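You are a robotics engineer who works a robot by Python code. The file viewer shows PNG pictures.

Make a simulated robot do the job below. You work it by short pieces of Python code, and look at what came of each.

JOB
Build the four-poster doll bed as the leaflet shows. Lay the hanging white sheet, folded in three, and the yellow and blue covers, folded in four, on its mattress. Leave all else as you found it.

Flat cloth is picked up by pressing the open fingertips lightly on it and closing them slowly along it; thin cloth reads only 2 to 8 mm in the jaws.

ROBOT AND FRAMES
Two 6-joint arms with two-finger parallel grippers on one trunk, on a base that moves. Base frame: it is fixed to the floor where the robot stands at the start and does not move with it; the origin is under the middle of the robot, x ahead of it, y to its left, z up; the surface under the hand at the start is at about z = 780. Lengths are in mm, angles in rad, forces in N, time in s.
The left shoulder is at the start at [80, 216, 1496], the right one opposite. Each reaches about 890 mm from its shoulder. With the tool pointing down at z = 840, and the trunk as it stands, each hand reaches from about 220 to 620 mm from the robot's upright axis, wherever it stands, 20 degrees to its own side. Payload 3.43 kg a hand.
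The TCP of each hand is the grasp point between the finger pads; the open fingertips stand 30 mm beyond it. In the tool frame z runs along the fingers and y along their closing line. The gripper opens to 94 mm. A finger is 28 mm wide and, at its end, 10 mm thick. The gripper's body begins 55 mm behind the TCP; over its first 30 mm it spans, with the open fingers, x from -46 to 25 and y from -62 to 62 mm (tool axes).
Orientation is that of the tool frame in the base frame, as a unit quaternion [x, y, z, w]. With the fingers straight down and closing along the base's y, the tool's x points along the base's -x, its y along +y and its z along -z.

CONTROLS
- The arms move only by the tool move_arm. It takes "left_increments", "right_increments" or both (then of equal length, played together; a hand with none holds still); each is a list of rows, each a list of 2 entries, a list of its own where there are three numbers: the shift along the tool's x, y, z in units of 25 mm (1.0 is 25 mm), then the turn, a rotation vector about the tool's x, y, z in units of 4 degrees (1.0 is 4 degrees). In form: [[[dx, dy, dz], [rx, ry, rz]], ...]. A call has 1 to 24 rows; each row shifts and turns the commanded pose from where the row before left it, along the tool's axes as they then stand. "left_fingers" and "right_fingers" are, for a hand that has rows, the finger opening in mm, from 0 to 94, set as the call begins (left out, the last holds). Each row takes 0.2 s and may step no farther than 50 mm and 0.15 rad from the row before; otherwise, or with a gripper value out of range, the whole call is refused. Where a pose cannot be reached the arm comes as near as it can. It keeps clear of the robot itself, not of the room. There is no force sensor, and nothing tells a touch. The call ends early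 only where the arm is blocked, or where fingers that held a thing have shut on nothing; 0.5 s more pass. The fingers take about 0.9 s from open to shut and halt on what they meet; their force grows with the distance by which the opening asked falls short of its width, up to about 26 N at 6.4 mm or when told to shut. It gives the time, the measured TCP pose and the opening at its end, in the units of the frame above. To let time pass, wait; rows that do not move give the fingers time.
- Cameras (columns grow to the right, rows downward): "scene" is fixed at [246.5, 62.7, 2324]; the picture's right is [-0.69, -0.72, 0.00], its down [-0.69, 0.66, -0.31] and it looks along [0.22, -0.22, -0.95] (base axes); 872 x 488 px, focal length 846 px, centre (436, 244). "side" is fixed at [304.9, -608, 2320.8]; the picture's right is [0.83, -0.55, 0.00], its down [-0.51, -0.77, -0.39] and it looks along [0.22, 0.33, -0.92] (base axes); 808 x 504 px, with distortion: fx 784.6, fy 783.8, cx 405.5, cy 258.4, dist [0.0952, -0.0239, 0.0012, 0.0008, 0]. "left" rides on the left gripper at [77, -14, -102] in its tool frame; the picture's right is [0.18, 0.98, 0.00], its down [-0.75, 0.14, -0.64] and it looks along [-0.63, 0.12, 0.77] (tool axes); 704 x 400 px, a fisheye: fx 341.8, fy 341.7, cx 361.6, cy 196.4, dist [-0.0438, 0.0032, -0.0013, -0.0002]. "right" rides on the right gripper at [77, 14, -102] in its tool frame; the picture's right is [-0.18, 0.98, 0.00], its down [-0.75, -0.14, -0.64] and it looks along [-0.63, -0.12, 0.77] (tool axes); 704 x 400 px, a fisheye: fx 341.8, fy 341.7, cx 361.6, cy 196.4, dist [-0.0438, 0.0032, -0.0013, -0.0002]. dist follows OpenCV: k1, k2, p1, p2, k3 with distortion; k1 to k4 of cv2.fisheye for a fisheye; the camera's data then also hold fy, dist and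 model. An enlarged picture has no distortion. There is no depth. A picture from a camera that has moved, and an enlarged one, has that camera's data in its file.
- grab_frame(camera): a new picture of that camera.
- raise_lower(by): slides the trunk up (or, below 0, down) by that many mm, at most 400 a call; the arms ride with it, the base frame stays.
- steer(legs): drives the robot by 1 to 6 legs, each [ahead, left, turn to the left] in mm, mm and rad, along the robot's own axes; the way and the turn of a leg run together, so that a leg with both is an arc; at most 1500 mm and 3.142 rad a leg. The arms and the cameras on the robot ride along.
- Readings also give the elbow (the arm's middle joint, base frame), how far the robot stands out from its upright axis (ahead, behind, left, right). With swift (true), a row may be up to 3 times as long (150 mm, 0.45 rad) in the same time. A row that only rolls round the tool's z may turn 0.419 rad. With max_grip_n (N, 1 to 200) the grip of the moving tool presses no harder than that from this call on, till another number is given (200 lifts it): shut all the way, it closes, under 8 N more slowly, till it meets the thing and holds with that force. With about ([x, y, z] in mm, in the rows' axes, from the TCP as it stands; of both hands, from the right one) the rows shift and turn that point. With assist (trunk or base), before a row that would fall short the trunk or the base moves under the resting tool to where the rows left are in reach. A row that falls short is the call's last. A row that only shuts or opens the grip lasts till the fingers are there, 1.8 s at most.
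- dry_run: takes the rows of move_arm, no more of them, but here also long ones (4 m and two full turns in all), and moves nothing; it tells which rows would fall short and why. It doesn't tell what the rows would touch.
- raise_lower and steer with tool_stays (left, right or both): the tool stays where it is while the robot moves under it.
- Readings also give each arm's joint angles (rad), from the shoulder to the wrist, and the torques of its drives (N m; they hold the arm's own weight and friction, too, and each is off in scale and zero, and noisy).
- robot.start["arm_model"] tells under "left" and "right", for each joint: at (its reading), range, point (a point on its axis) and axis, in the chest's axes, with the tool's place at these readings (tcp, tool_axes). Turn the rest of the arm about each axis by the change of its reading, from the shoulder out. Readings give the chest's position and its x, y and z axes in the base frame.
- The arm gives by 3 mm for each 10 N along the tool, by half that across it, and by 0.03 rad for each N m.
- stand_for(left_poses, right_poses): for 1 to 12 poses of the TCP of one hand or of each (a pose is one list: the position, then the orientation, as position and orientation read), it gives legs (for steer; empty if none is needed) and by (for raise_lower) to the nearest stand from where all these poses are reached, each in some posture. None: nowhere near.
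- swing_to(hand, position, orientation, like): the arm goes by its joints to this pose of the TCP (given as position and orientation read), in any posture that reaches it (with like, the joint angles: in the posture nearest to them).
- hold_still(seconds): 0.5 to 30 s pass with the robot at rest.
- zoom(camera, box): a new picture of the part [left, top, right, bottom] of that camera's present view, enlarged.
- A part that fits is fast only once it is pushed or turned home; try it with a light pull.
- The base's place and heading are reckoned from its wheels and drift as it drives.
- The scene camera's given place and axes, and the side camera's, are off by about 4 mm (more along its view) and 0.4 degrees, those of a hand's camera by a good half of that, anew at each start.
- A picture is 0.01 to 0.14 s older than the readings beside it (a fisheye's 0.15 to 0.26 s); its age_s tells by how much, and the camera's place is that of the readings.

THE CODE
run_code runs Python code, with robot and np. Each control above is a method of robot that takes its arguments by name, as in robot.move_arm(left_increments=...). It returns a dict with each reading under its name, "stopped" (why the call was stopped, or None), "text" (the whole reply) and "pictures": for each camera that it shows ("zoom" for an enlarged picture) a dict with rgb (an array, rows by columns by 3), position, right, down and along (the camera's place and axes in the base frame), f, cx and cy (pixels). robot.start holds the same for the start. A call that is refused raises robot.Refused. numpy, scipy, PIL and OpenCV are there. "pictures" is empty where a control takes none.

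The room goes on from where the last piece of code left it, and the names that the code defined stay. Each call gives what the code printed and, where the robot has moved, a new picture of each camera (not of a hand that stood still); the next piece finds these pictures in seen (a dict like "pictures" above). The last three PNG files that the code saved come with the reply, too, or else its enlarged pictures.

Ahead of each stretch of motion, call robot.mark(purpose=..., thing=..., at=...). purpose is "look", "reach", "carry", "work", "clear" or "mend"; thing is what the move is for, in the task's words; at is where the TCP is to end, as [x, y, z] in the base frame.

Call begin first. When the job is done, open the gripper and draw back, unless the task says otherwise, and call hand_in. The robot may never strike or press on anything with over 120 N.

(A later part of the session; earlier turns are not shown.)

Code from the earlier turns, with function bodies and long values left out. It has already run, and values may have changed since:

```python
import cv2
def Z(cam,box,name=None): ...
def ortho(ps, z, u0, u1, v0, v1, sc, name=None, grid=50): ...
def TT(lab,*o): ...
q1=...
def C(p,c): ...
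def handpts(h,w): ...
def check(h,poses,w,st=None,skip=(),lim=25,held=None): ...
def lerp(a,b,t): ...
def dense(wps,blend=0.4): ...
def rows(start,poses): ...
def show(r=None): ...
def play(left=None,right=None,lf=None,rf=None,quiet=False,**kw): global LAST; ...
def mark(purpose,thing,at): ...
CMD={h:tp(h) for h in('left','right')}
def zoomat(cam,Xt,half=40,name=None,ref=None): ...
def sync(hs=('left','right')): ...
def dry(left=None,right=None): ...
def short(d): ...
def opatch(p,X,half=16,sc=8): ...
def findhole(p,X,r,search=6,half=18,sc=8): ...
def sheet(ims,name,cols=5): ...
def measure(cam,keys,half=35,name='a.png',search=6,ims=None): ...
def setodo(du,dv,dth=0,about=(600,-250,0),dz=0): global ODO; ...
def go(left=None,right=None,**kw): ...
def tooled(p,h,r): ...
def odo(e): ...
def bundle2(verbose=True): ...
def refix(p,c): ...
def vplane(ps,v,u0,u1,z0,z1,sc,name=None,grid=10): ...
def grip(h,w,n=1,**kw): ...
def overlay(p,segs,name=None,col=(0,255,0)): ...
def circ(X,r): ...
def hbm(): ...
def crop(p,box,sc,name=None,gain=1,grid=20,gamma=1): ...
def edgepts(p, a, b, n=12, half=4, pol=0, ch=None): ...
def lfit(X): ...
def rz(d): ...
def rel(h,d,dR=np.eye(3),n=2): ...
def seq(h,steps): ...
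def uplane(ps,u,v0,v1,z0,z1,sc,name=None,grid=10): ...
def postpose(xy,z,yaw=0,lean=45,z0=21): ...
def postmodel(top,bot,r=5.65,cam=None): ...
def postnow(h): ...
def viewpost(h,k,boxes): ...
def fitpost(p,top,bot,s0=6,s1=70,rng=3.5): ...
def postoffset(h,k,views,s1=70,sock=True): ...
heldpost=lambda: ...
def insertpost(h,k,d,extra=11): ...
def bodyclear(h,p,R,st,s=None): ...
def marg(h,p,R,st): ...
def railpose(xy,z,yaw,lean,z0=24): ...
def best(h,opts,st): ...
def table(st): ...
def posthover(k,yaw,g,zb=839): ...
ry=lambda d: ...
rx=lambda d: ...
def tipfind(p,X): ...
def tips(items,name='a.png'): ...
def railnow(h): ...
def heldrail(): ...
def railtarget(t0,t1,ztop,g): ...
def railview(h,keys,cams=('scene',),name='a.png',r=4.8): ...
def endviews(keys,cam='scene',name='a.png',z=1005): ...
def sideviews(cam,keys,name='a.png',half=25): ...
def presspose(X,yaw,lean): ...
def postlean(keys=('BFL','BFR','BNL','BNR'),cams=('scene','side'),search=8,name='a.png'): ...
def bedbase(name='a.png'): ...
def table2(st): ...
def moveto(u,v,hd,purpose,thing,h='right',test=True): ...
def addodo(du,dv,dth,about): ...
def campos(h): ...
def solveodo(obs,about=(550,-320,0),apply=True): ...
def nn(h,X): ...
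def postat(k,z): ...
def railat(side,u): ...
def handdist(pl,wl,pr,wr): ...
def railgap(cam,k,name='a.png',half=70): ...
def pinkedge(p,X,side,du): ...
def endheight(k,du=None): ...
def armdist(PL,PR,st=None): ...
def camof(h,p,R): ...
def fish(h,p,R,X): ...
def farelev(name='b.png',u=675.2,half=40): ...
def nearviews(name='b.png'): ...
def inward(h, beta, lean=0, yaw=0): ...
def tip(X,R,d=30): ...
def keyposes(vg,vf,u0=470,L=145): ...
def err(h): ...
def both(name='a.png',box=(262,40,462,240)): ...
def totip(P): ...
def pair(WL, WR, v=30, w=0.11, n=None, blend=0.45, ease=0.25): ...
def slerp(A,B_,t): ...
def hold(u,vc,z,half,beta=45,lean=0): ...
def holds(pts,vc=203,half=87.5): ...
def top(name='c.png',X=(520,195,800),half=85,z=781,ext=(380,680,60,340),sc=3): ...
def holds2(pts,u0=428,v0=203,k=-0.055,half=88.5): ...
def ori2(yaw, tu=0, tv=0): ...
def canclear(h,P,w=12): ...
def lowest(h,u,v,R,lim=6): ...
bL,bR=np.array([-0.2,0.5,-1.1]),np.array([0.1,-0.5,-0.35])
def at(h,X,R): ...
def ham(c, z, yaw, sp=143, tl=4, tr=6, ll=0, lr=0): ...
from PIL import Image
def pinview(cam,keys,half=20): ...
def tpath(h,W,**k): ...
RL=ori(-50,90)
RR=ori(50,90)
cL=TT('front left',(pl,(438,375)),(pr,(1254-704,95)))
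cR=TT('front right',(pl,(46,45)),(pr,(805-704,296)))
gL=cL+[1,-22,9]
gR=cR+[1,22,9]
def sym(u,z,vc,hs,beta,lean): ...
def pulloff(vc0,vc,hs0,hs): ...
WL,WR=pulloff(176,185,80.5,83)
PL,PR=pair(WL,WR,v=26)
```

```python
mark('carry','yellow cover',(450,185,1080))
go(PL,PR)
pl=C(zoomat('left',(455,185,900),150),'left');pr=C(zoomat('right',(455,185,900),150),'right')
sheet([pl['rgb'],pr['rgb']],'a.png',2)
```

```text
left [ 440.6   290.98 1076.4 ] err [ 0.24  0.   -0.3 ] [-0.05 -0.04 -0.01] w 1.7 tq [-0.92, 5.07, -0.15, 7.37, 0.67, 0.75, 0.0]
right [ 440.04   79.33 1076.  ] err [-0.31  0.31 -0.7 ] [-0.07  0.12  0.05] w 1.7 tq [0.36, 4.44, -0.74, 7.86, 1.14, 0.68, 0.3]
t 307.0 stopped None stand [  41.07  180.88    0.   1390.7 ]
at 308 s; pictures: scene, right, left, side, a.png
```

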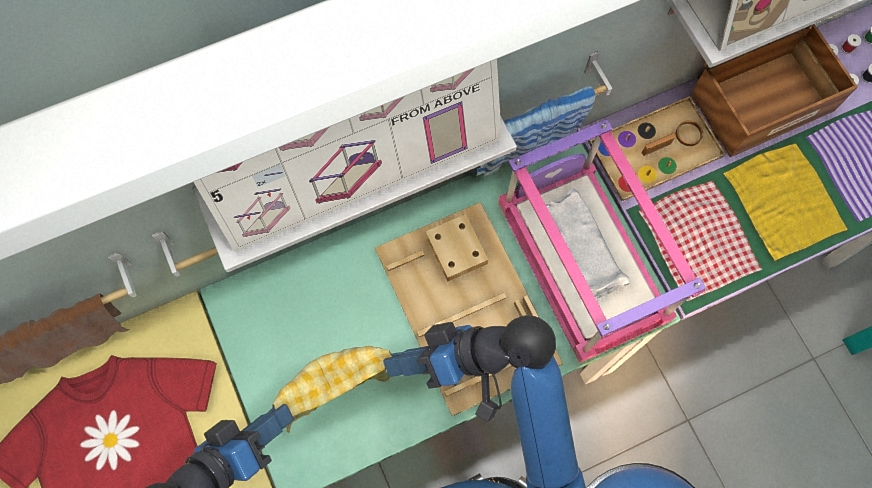

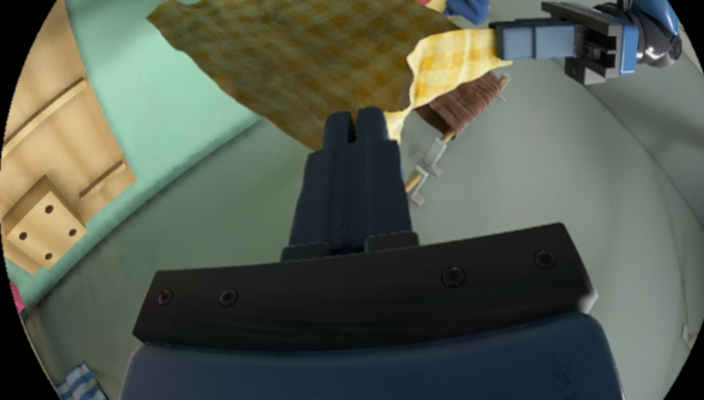

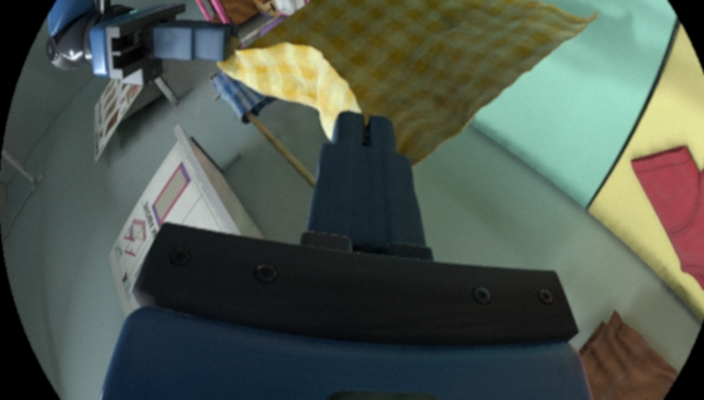

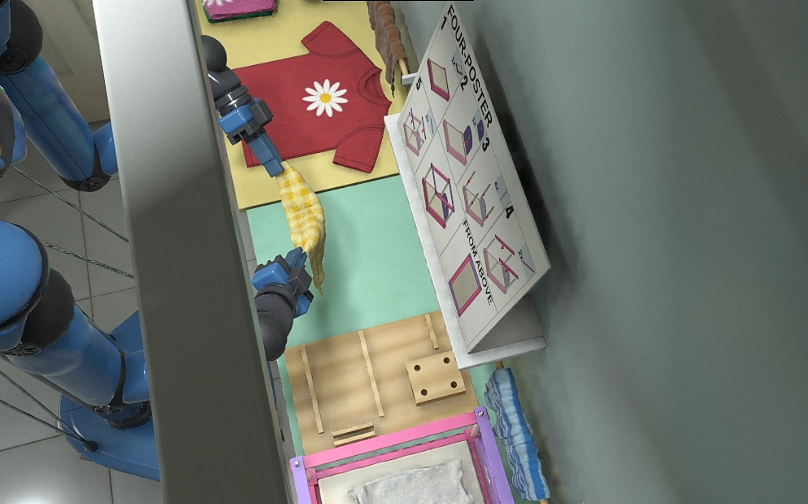

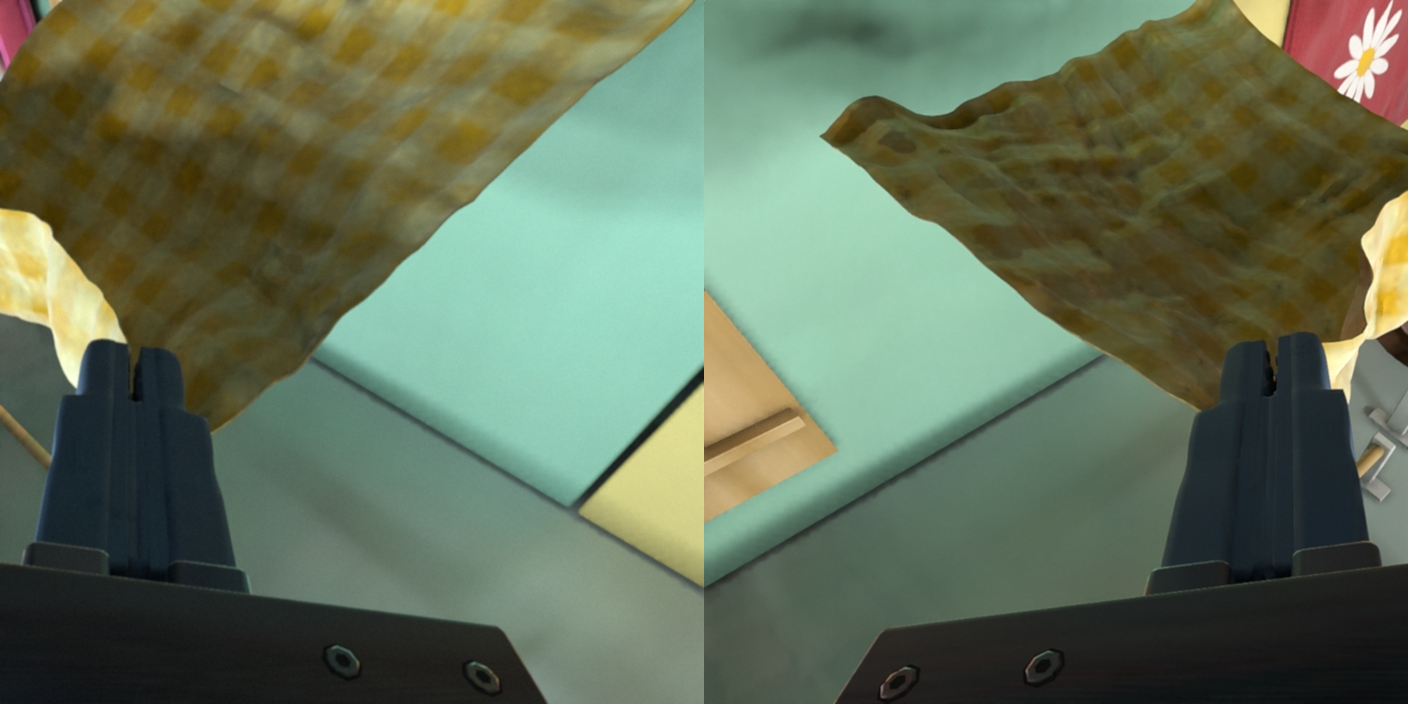

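```python
pl=C(Z('left',(420,0,680,160)),'left');pr=C(Z('right',(60,0,420,160)),'right')
pd=C(zoomat('side',(465,150,900),60),'side');ps=C(zoomat('scene',(465,185,950),60),'scene')
W=Image.new('RGB',(1700,1220))
W.paste(Image.fromarray(pl['rgb']),(0,0));W.paste(Image.fromarray(pr['rgb']),(850,0));W.paste(Image.fromarray(pd['rgb']),(0,710));W.paste(Image.fromarray(ps['rgb']),(820,710));W.save('a.png')
```

```text
at 310 s; pictures: a.png
```

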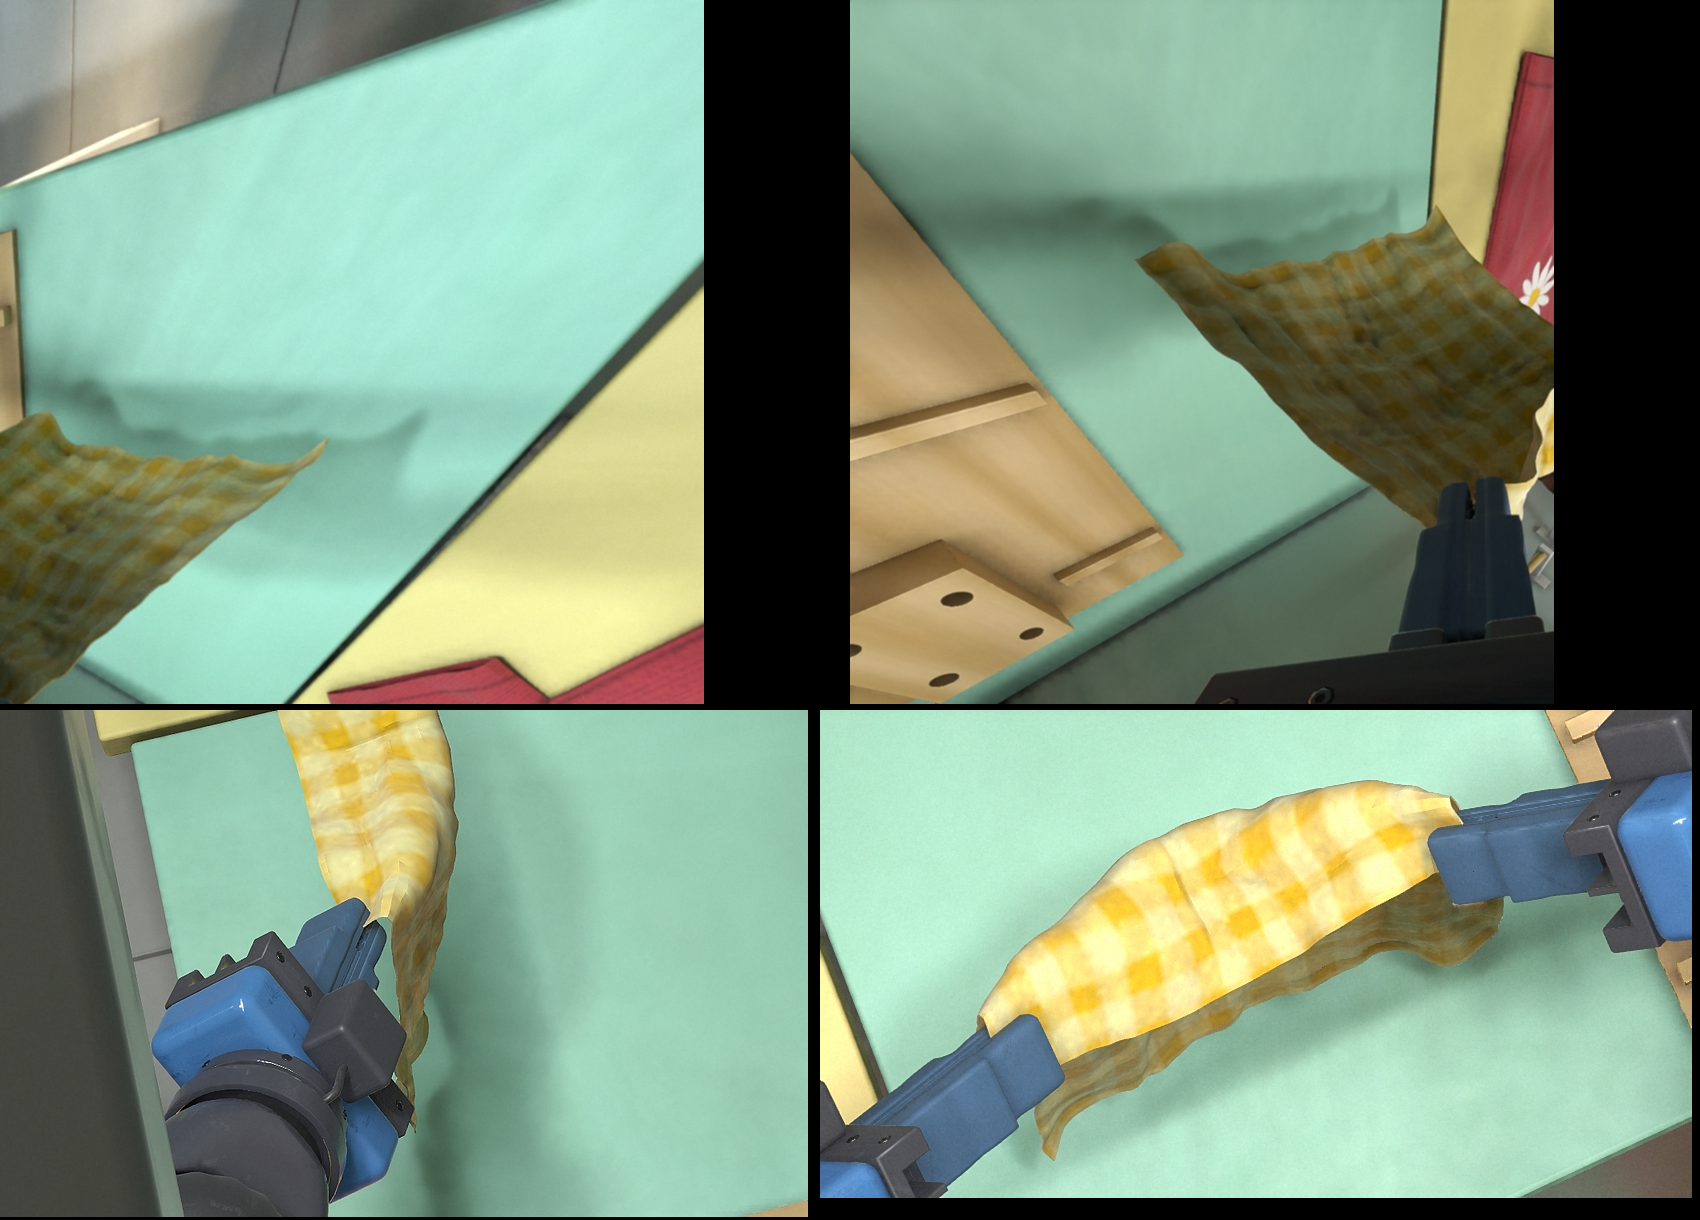

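```python
TT('LL',(pl,(329,437)),(pr,(587,206)));TT('LL',(pl,(329,437)),(ps,(234,450)))
TT('LR',(pr,(286,261)),(ps,(682,192)));TT('LR',(pr,(286,261)),(pd,(416,423)))
for i in range(4):
    p=C(Z('scene',(270,330,420,440)),'scene');globals()['q%d'%i]=cv2.resize(p['rgb'],None,fx=0.6,fy=0.6)
sheet([q0,q1,q2,q3],'b.png',2)
```

```text
LL [442.2  298.56 847.35] [-0.9  1.4 -0.1 -0.9]
LL [440.1  299.04 850.22] [-0.  -1.1 -0.9 -0.5]
LR [457.57  87.61 841.85] [-1.7 12.  -3.1 12.5]
LR [451.97  89.47 843.7 ] [-1.9 -0.3 -0.1 -1.5]
at 310 s; pictures: b.png
```

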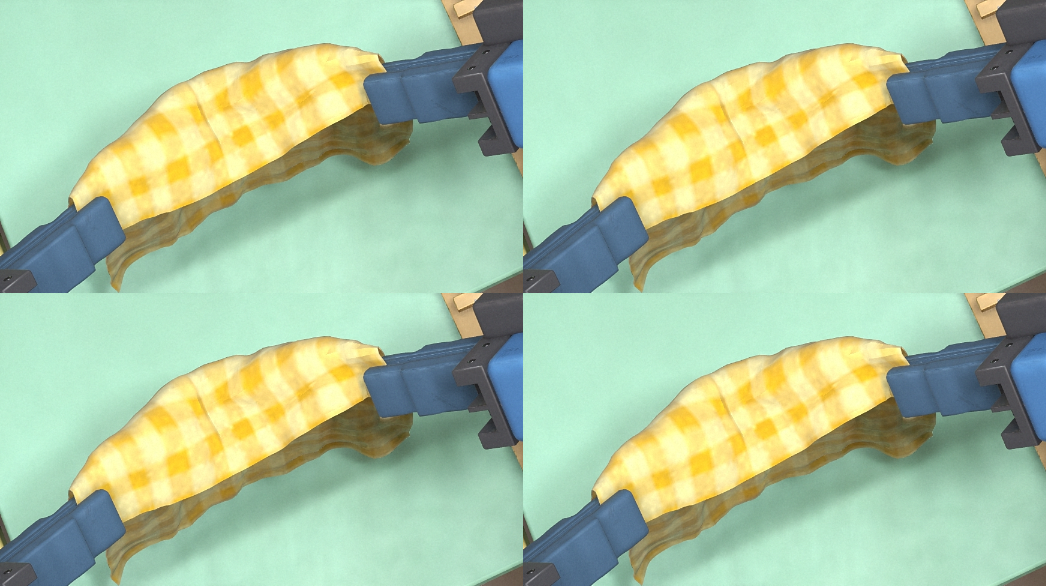

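```python
def sym2(u,z,vc,hs,beta,lean,dz=0,du=0):
    return ((u+du,vc+hs,z-dz),inward('left',beta,lean)),((u-du,vc-hs,z+dz),inward('right',beta,lean))
def two(W,**k):
    PL,PR=pair([w[0] for w in W],[w[1] for w in W],**k)
    print(len(PL),min(armdist(PL,PR)));check('left',PL,4,skip=('cloths',));check('right',PR,4,skip=('cloths',));return PL,PR
PL,PR=two([sym2(446,1000,187,85.5,40,30,2),sym2(452,975,187,86,40,30,2),sym2(486,938,187,86,40,30,2)],v=16)
mark('work','yellow cover',(475,187,955))
go(PL,PR)
ps,pd=top('c.png',X=(490,190,820),half=75,ext=(380,620,50,330),sc=3)
```

```text
11 134
left rows 11 joint margin 0.18 {}
right rows 11 joint margin 0.20 {}
left [476.64 296.1  951.9 ] err [ 0.28  0.12 -0.8 ] [-0.05 -0.04 -0.01] w 1.7 tq [-1.31, 4.82, -0.27, 8.62, 0.78, 0.52, 0.1]
right [476.    78.41 955.9 ] err [-0.36  0.39 -0.8 ] [-0.07  0.12  0.05] w 1.7 tq [1.23, 5.21, -0.81, 8.85, 1.4, 0.32, 0.25]
t 312.6 stopped None stand [  40.98  180.85    0.   1390.7 ]
at 313 s; pictures: scene, right, left, side, c.png
```

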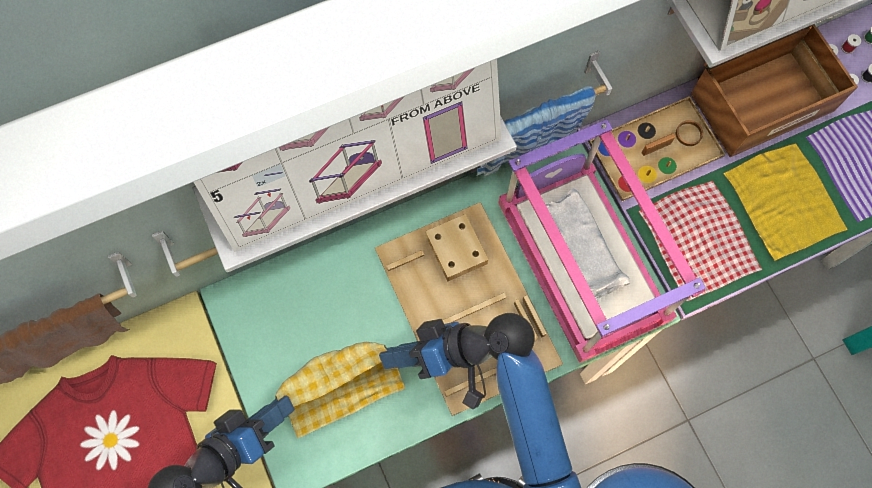

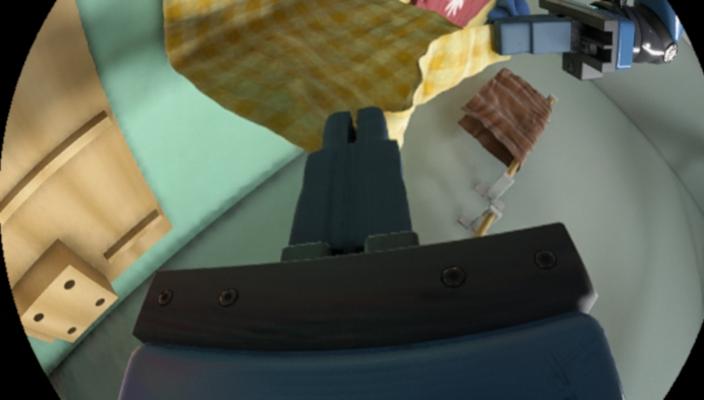

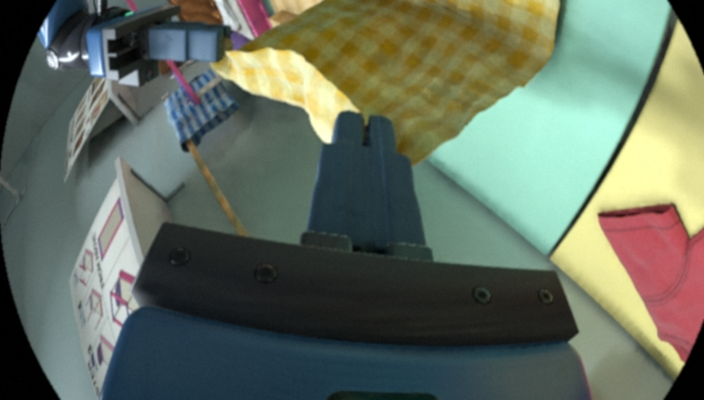

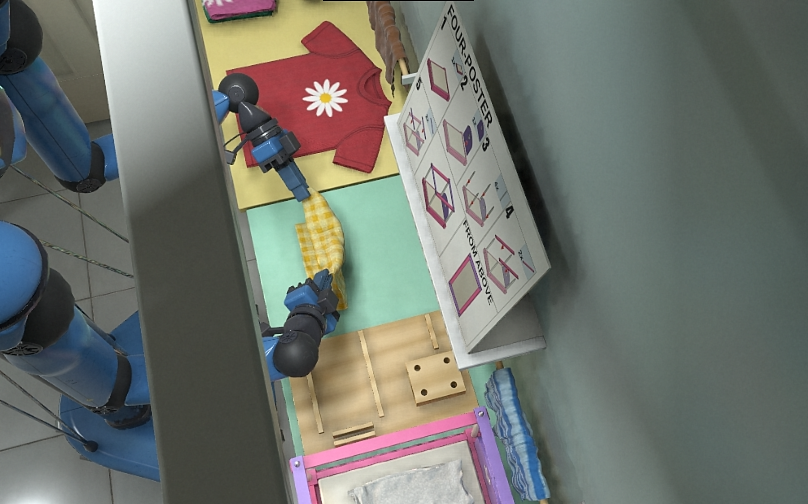

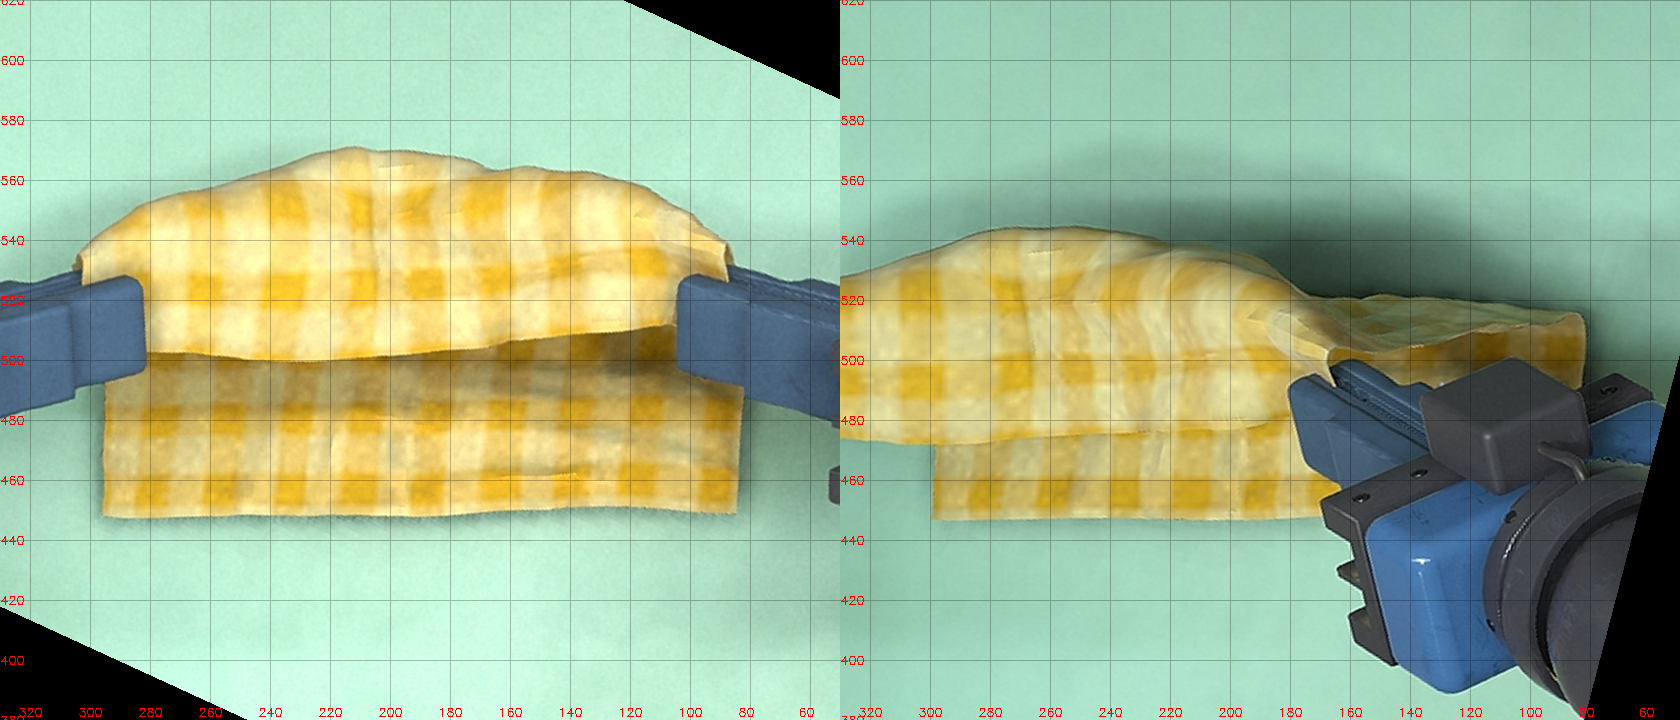

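```python
PL,PR=two([sym2(520,906,188,86,40,30,2),sym2(553,877,188.5,86,40,30,2)],v=16)
PL1,PR1=PL,PR
sv=dict(CMD);CMD['left'],CMD['right']=PL[-1],PR[-1]
PL2,PR2=two([sym2(522,866,188.5,86,41,26,2,1),sym2(492,845,188.5,86,43,20,1,2),sym2(470,822,188.5,86.5,44,15,0,3)],v=15)
CMD.update(sv)
mark('work','yellow cover',(462,188,843))
go(PL1+PL2,PR1+PR2)
ps,pd=top('c.png',X=(500,190,800),half=75,ext=(400,620,50,330),sc=3)
```

```text
8 140
left rows 8 joint margin 0.43 {}
right rows 8 joint margin 0.45 {}
9 138
left rows 9 joint margin 0.49 {}
right rows 9 joint margin 0.52 {}
left [467.15 296.72 842.3 ] err [-0.46  0.14  0.17] [ 0.07 -0.01  0.19] w 1.7 tq [-0.63, 6.18, -0.3, 8.37, 0.81, 0.19, 0.05]
right [460.95  80.22 841.4 ] err [-0.66 -0.2  -0.73] [-0.02 -0.12  0.27] w 1.7 tq [1.0, 6.62, -0.88, 8.46, 1.35, -0.06, 0.24]
t 316.9 stopped None stand [  40.88  180.82    0.   1390.7 ]
at 317 s; pictures: scene, right, left, side, c.png
```

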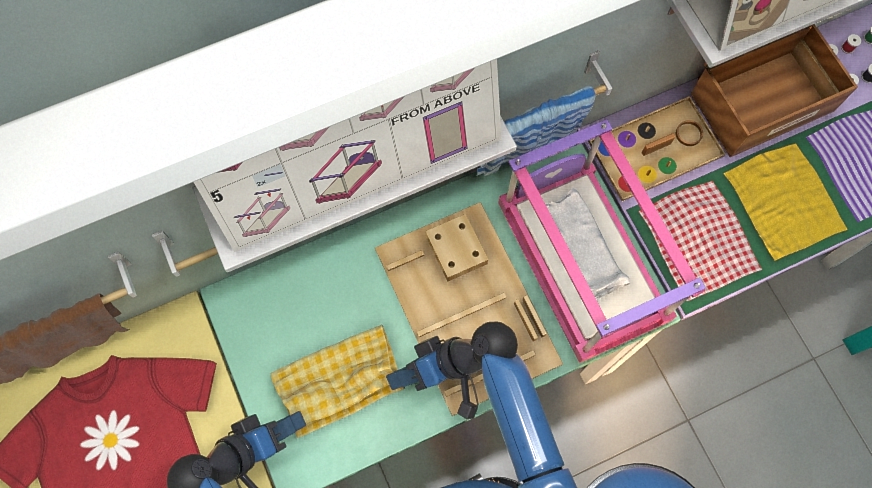

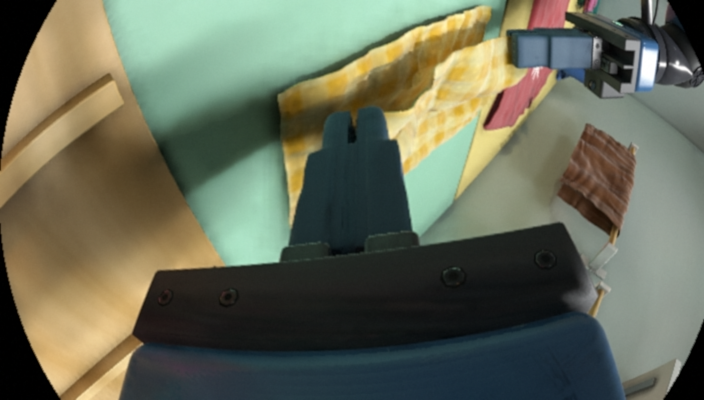

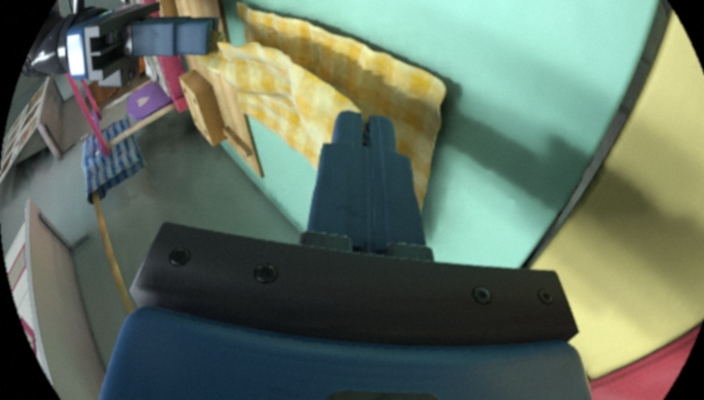

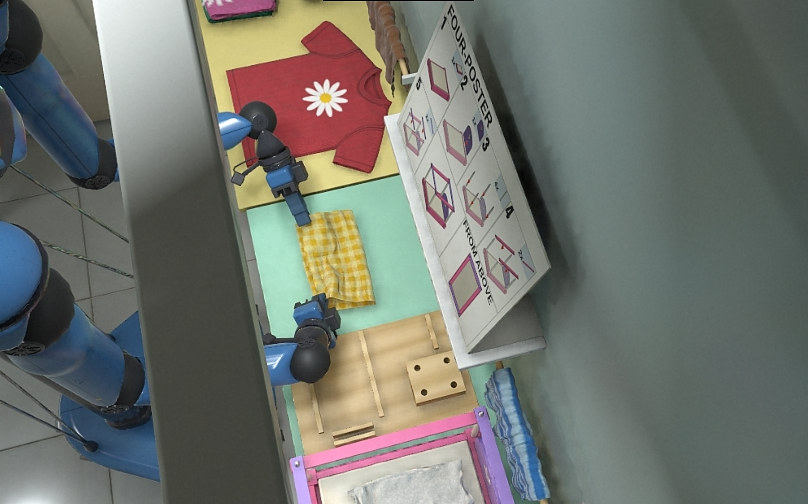

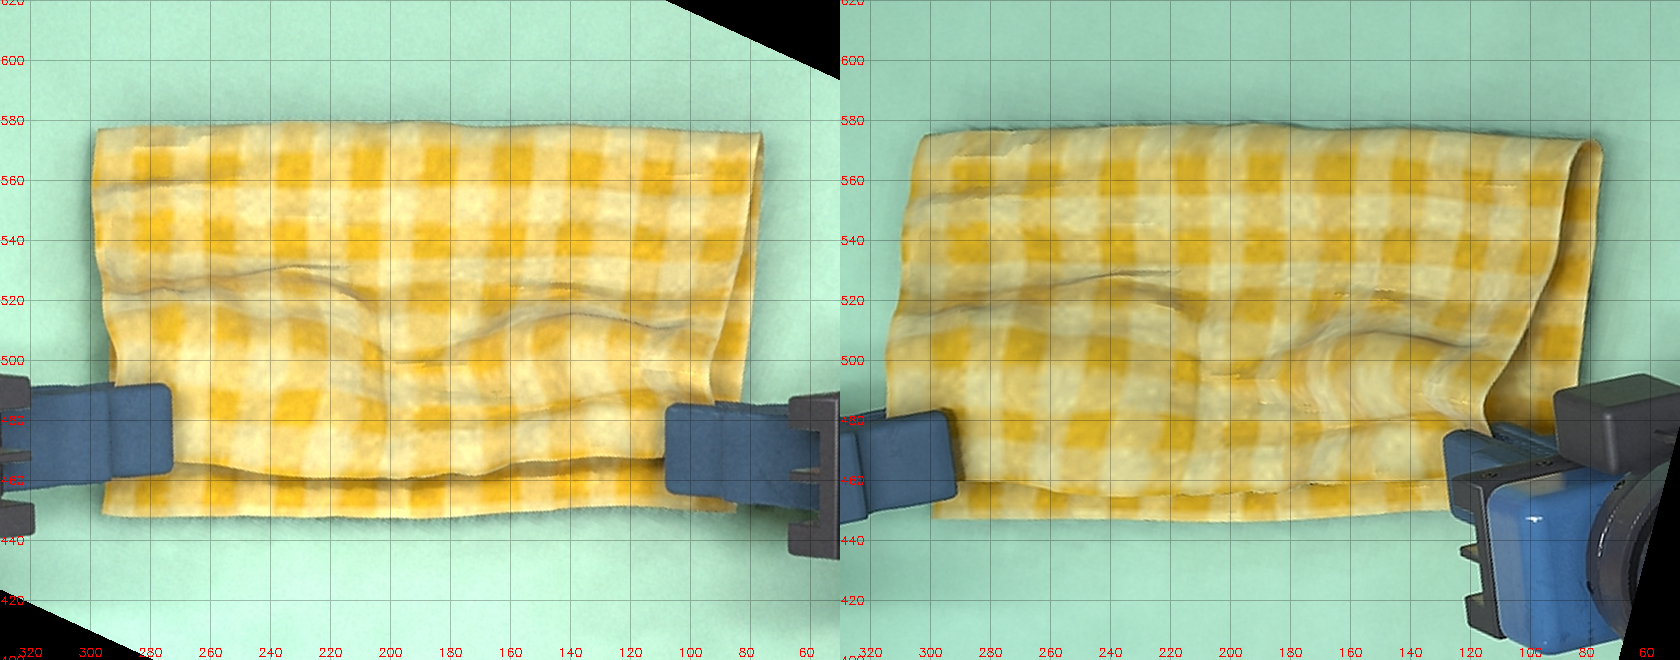

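```python
PL,PR=two([sym2(460,812,189,87,45,10,0,3),sym2(457,803,189,87,45,8,0,3)],v=10)
print([ (h,round(min((np.vstack(list(handpts(h,14).values()))@P[1].T+P[0])[:,2]),1)) for h,P in(('left',PL[-1]),('right',PR[-1]))])
go(PL,PR)
ps,pd=top('c.png',X=(500,190,800),half=75,ext=(400,620,50,330),sc=3)
```

```text
3 138
left rows 3 joint margin 0.45 {'finger/table': (12.8, 2)}
right rows 3 joint margin 0.48 {'finger/table': (12.8, 2)}
[('left', np.float64(789.3)), ('right', np.float64(789.3))]
left [457.19 297.81 823.5 ] err [ 0.14  0.6  -0.51] [ 0.12  0.24 -0.11] w 1.7 tq [-0.45, 5.75, 0.08, 8.29, 0.68, -0.02, 0.05]
right [450.86  81.06 823.  ] err [-0.19  0.27 -1.01] [0.04 0.12 0.06] w 1.7 tq [0.55, 5.8, -0.76, 8.64, 1.29, -0.08, 0.24]
t 318.0 stopped None stand [  41.07  180.88    0.   1390.7 ]
at 318 s; pictures: scene, right, left, side, c.png
```

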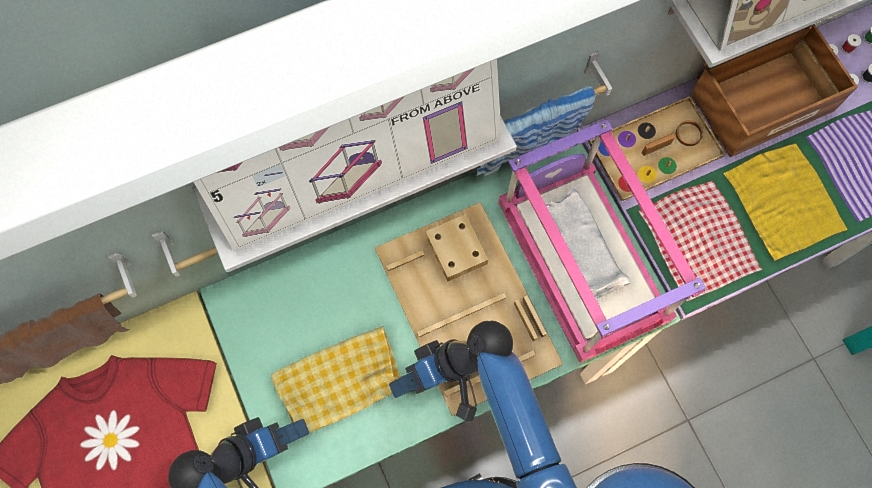

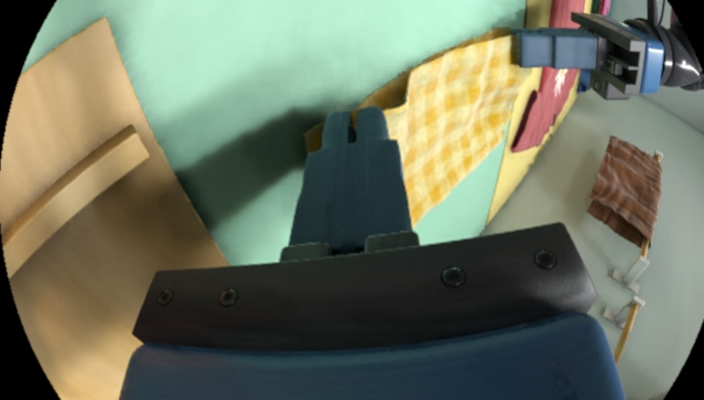

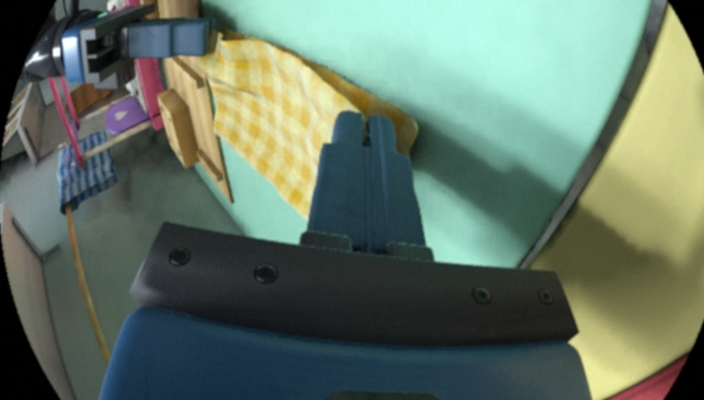

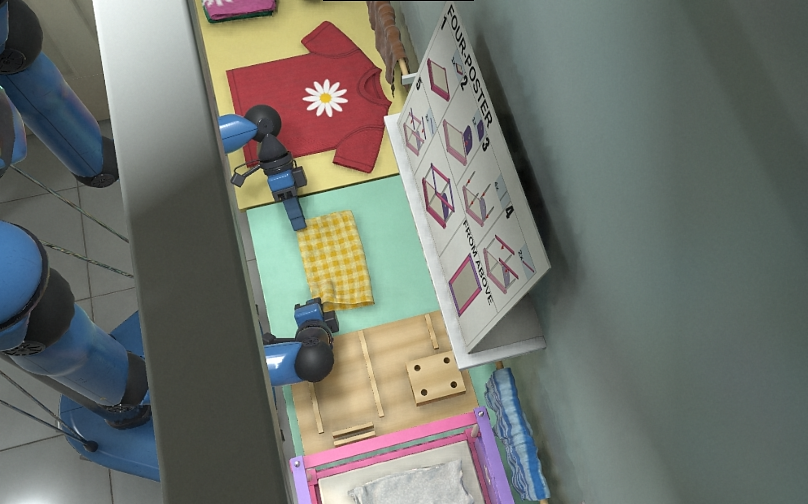

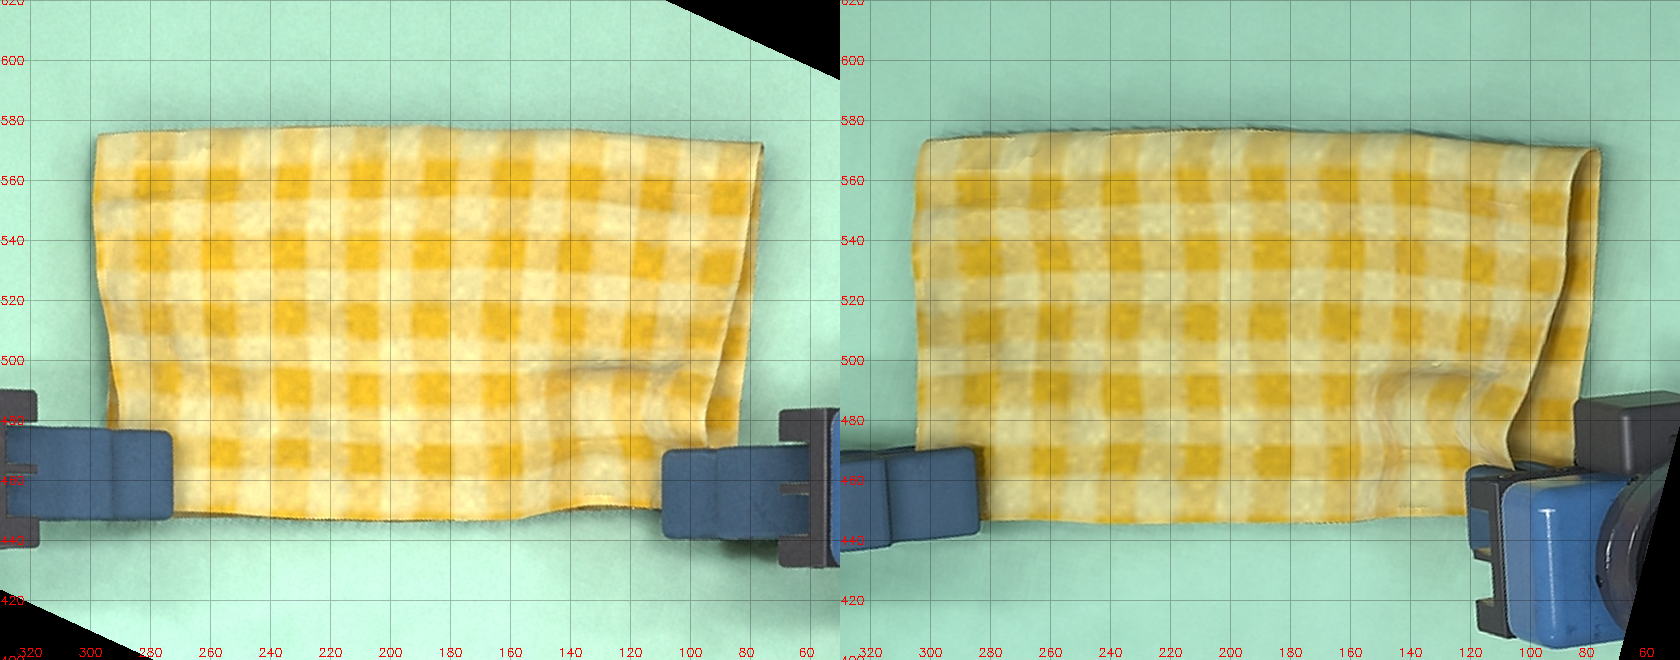

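```python
l0,r0=totip(CMD['left']),totip(CMD['right'])
PL=[CMD['left']]*2;PR=[lerp(CMD['right'],tip(r0[0]+[0,-6,0],r0[1]),t) for t in(0.5,1)]
go(PL,PR,quiet=True)
l0,r0=totip(CMD['left']),totip(CMD['right'])
WL=[(l0[0]+[0,28,3],l0[1]),(l0[0]+[8,42,40],inward('left',55,6))]
WR=[(r0[0]+[0,-28,3],r0[1]),(r0[0]+[6,-55,45],inward('right',55,6))]
PL,PR=pair(WL,WR,v=18)
PL=[CMD['left']]*3+PL;PR=[CMD['right']]*3+PR
check('left',PL,14);check('right',PR,14)
mark('clear','yellow cover',PL[-1][0])
go(PL,PR,lf=14,rf=14)
ps,pd=top('c.png',X=(500,190,800),half=75,z=784,ext=(400,620,50,330),sc=3)
```

```text
left rows 9 joint margin 0.29 {'finger/table': (9.3, 2)}
right rows 9 joint margin 0.27 {'finger/table': (9.3, 2)}
left [465.72 335.9  867.4 ] err [ 0.29  0.69 -0.04] [0.04 0.14 0.08] w 13.9 tq [-0.61, 6.74, -0.22, 7.88, 0.68, 0.29, 0.0]
right [457.44  23.99 872.1 ] err [ 0.01  0.19 -0.34] [ 0.1   0.01 -0.14] w 13.7 tq [1.42, 7.38, -0.7, 7.94, 1.22, -0.19, 0.17]
t 321.9 stopped None stand [  40.73  180.97    0.   1390.7 ]
at 322 s; pictures: scene, right, left, side, c.png
```

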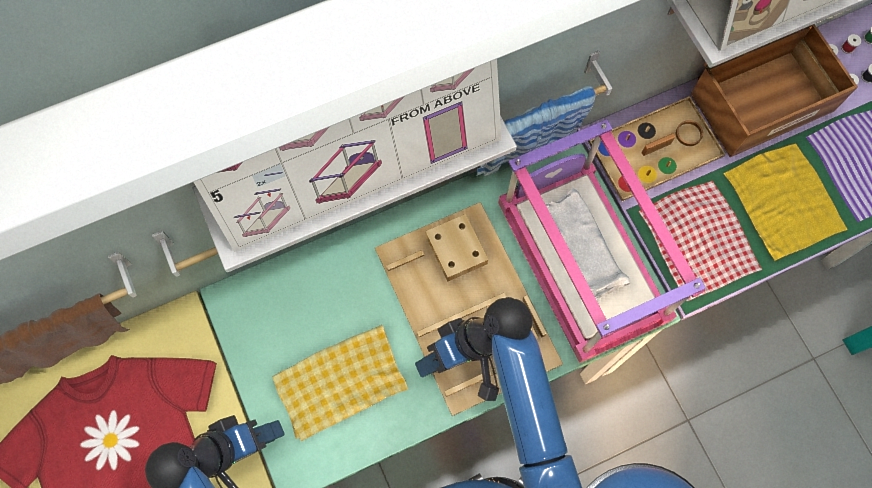

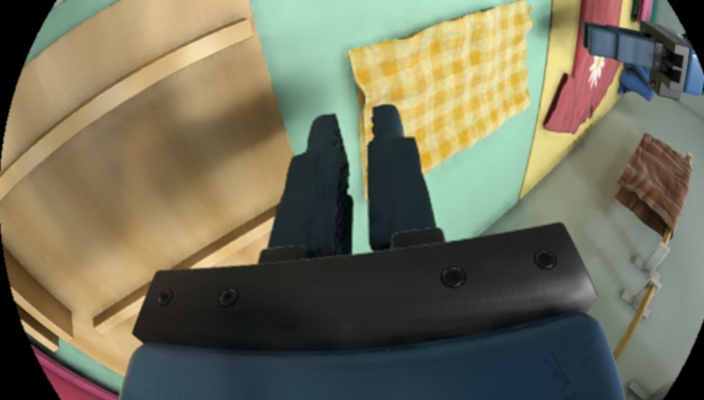

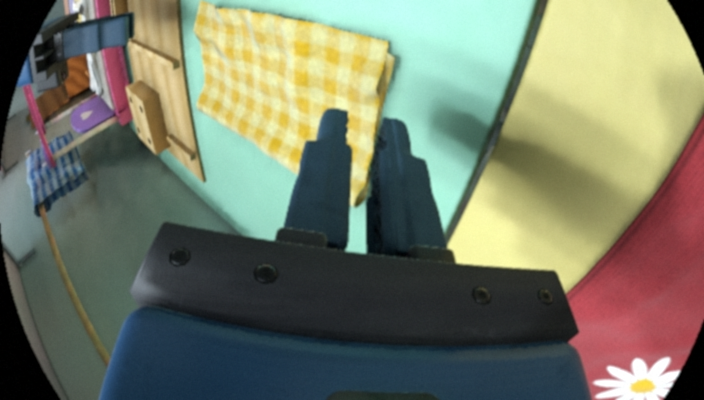

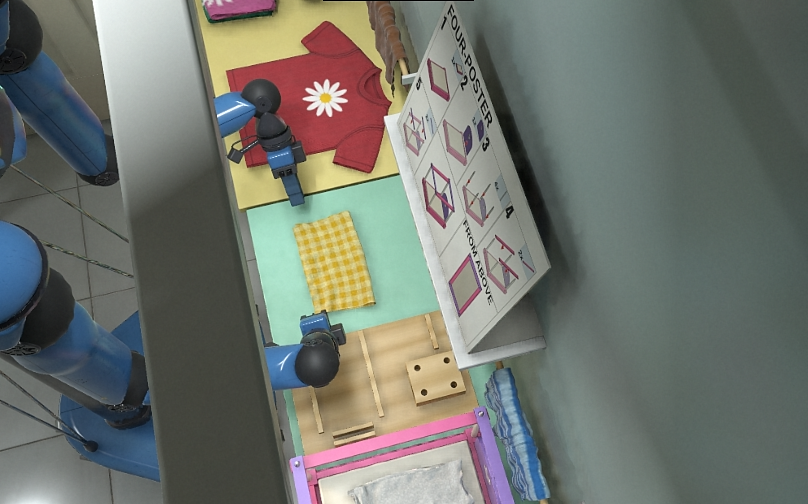

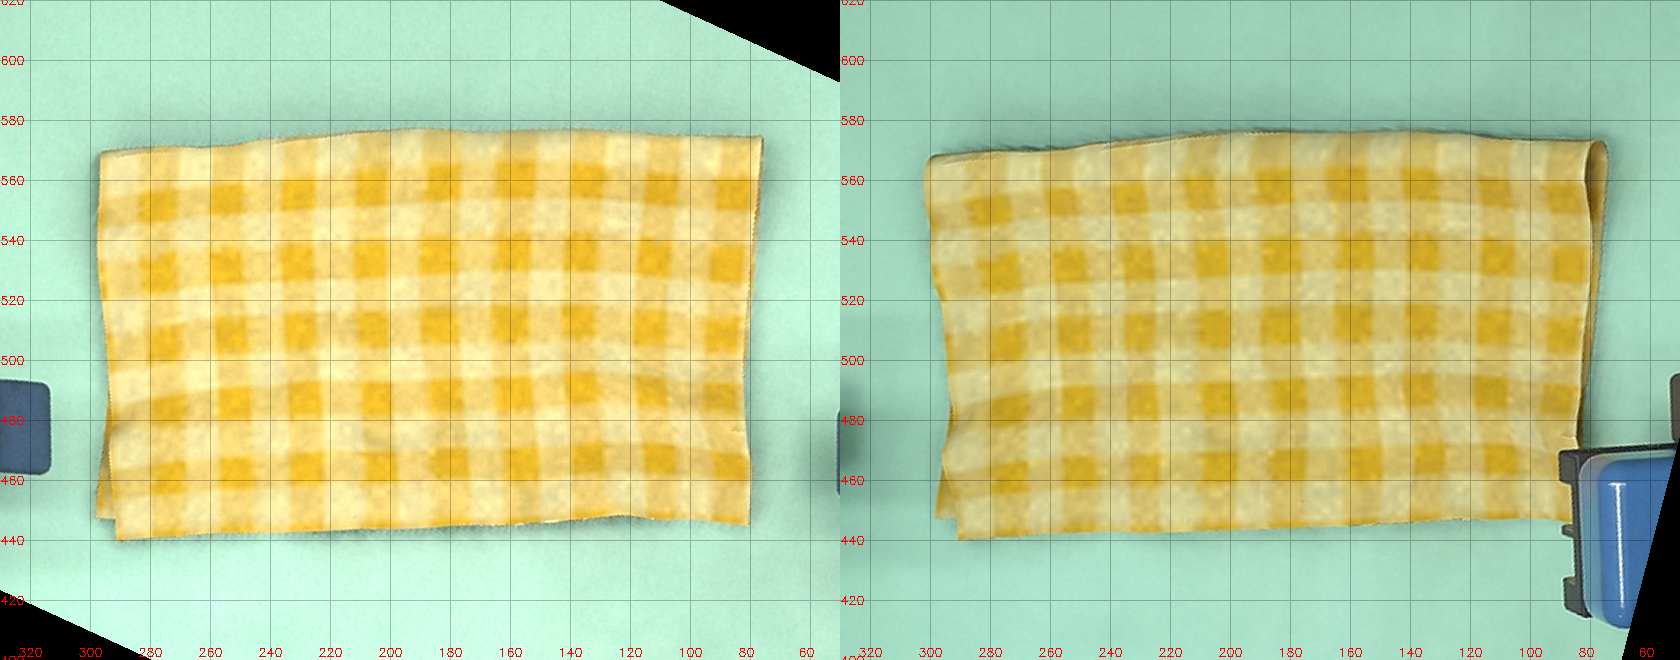

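```python
Rh=inward('left',42,0)
def lowz(h,R,w): return (np.vstack([handpts(h,w)['finger']])@R.T)[:,2].min()-30*R[2,2]
print('corner below tip centre',lowz('left',Rh,0))
WL=[((505,290,825),inward('left',46,2)),((510,272,797),Rh)]
WR=[((505,75,845),inward('right',78,0)),((510,93,797),inward('right',87.7,0))]
PL,PR=pair(WL,WR,v=18)
print(len(PL),min(armdist(PL,PR)));check('left',PL,0);check('right',PR,40)
mark('reach','yellow cover',(510,93,811))
go(PL,PR,lf=0,rf=40)
pr=C(Z('right',(252,20,472,220)),'right');pl=C(Z('left',(252,20,472,220)),'left')
sheet([ortho([pr],783,440,590,40,190,4,None,10),cv2.resize(pr['rgb'],(600,600)),cv2.resize(pl['rgb'],(600,600))],'a.png',3)
```

```text
corner below tip centre -7.43144825477394
8 134
left rows 8 joint margin 0.29 {'finger/table': (9.6, 7)}
right rows 8 joint margin 0.25 {'finger/table': (15.8, 7)}
left [510.   294.11 816.7 ] err [ 0.   -0.19 -0.37] [ 0.16  0.08 -0.02] w 0.0 tq [-1.24, 9.72, -0.11, 8.24, 0.68, 0.03, 0.1]
right [509.94  91.69 826.5 ] err [-0.06 -0.11 -0.48] [-0.08 -0.1   0.  ] w 39.7 tq [1.25, 12.18, -0.72, 8.01, 0.44, -0.07, 0.22]
t 323.9 stopped None stand [  40.98  180.85    0.   1390.7 ]
at 324 s; pictures: scene, right, left, side, a.png
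```

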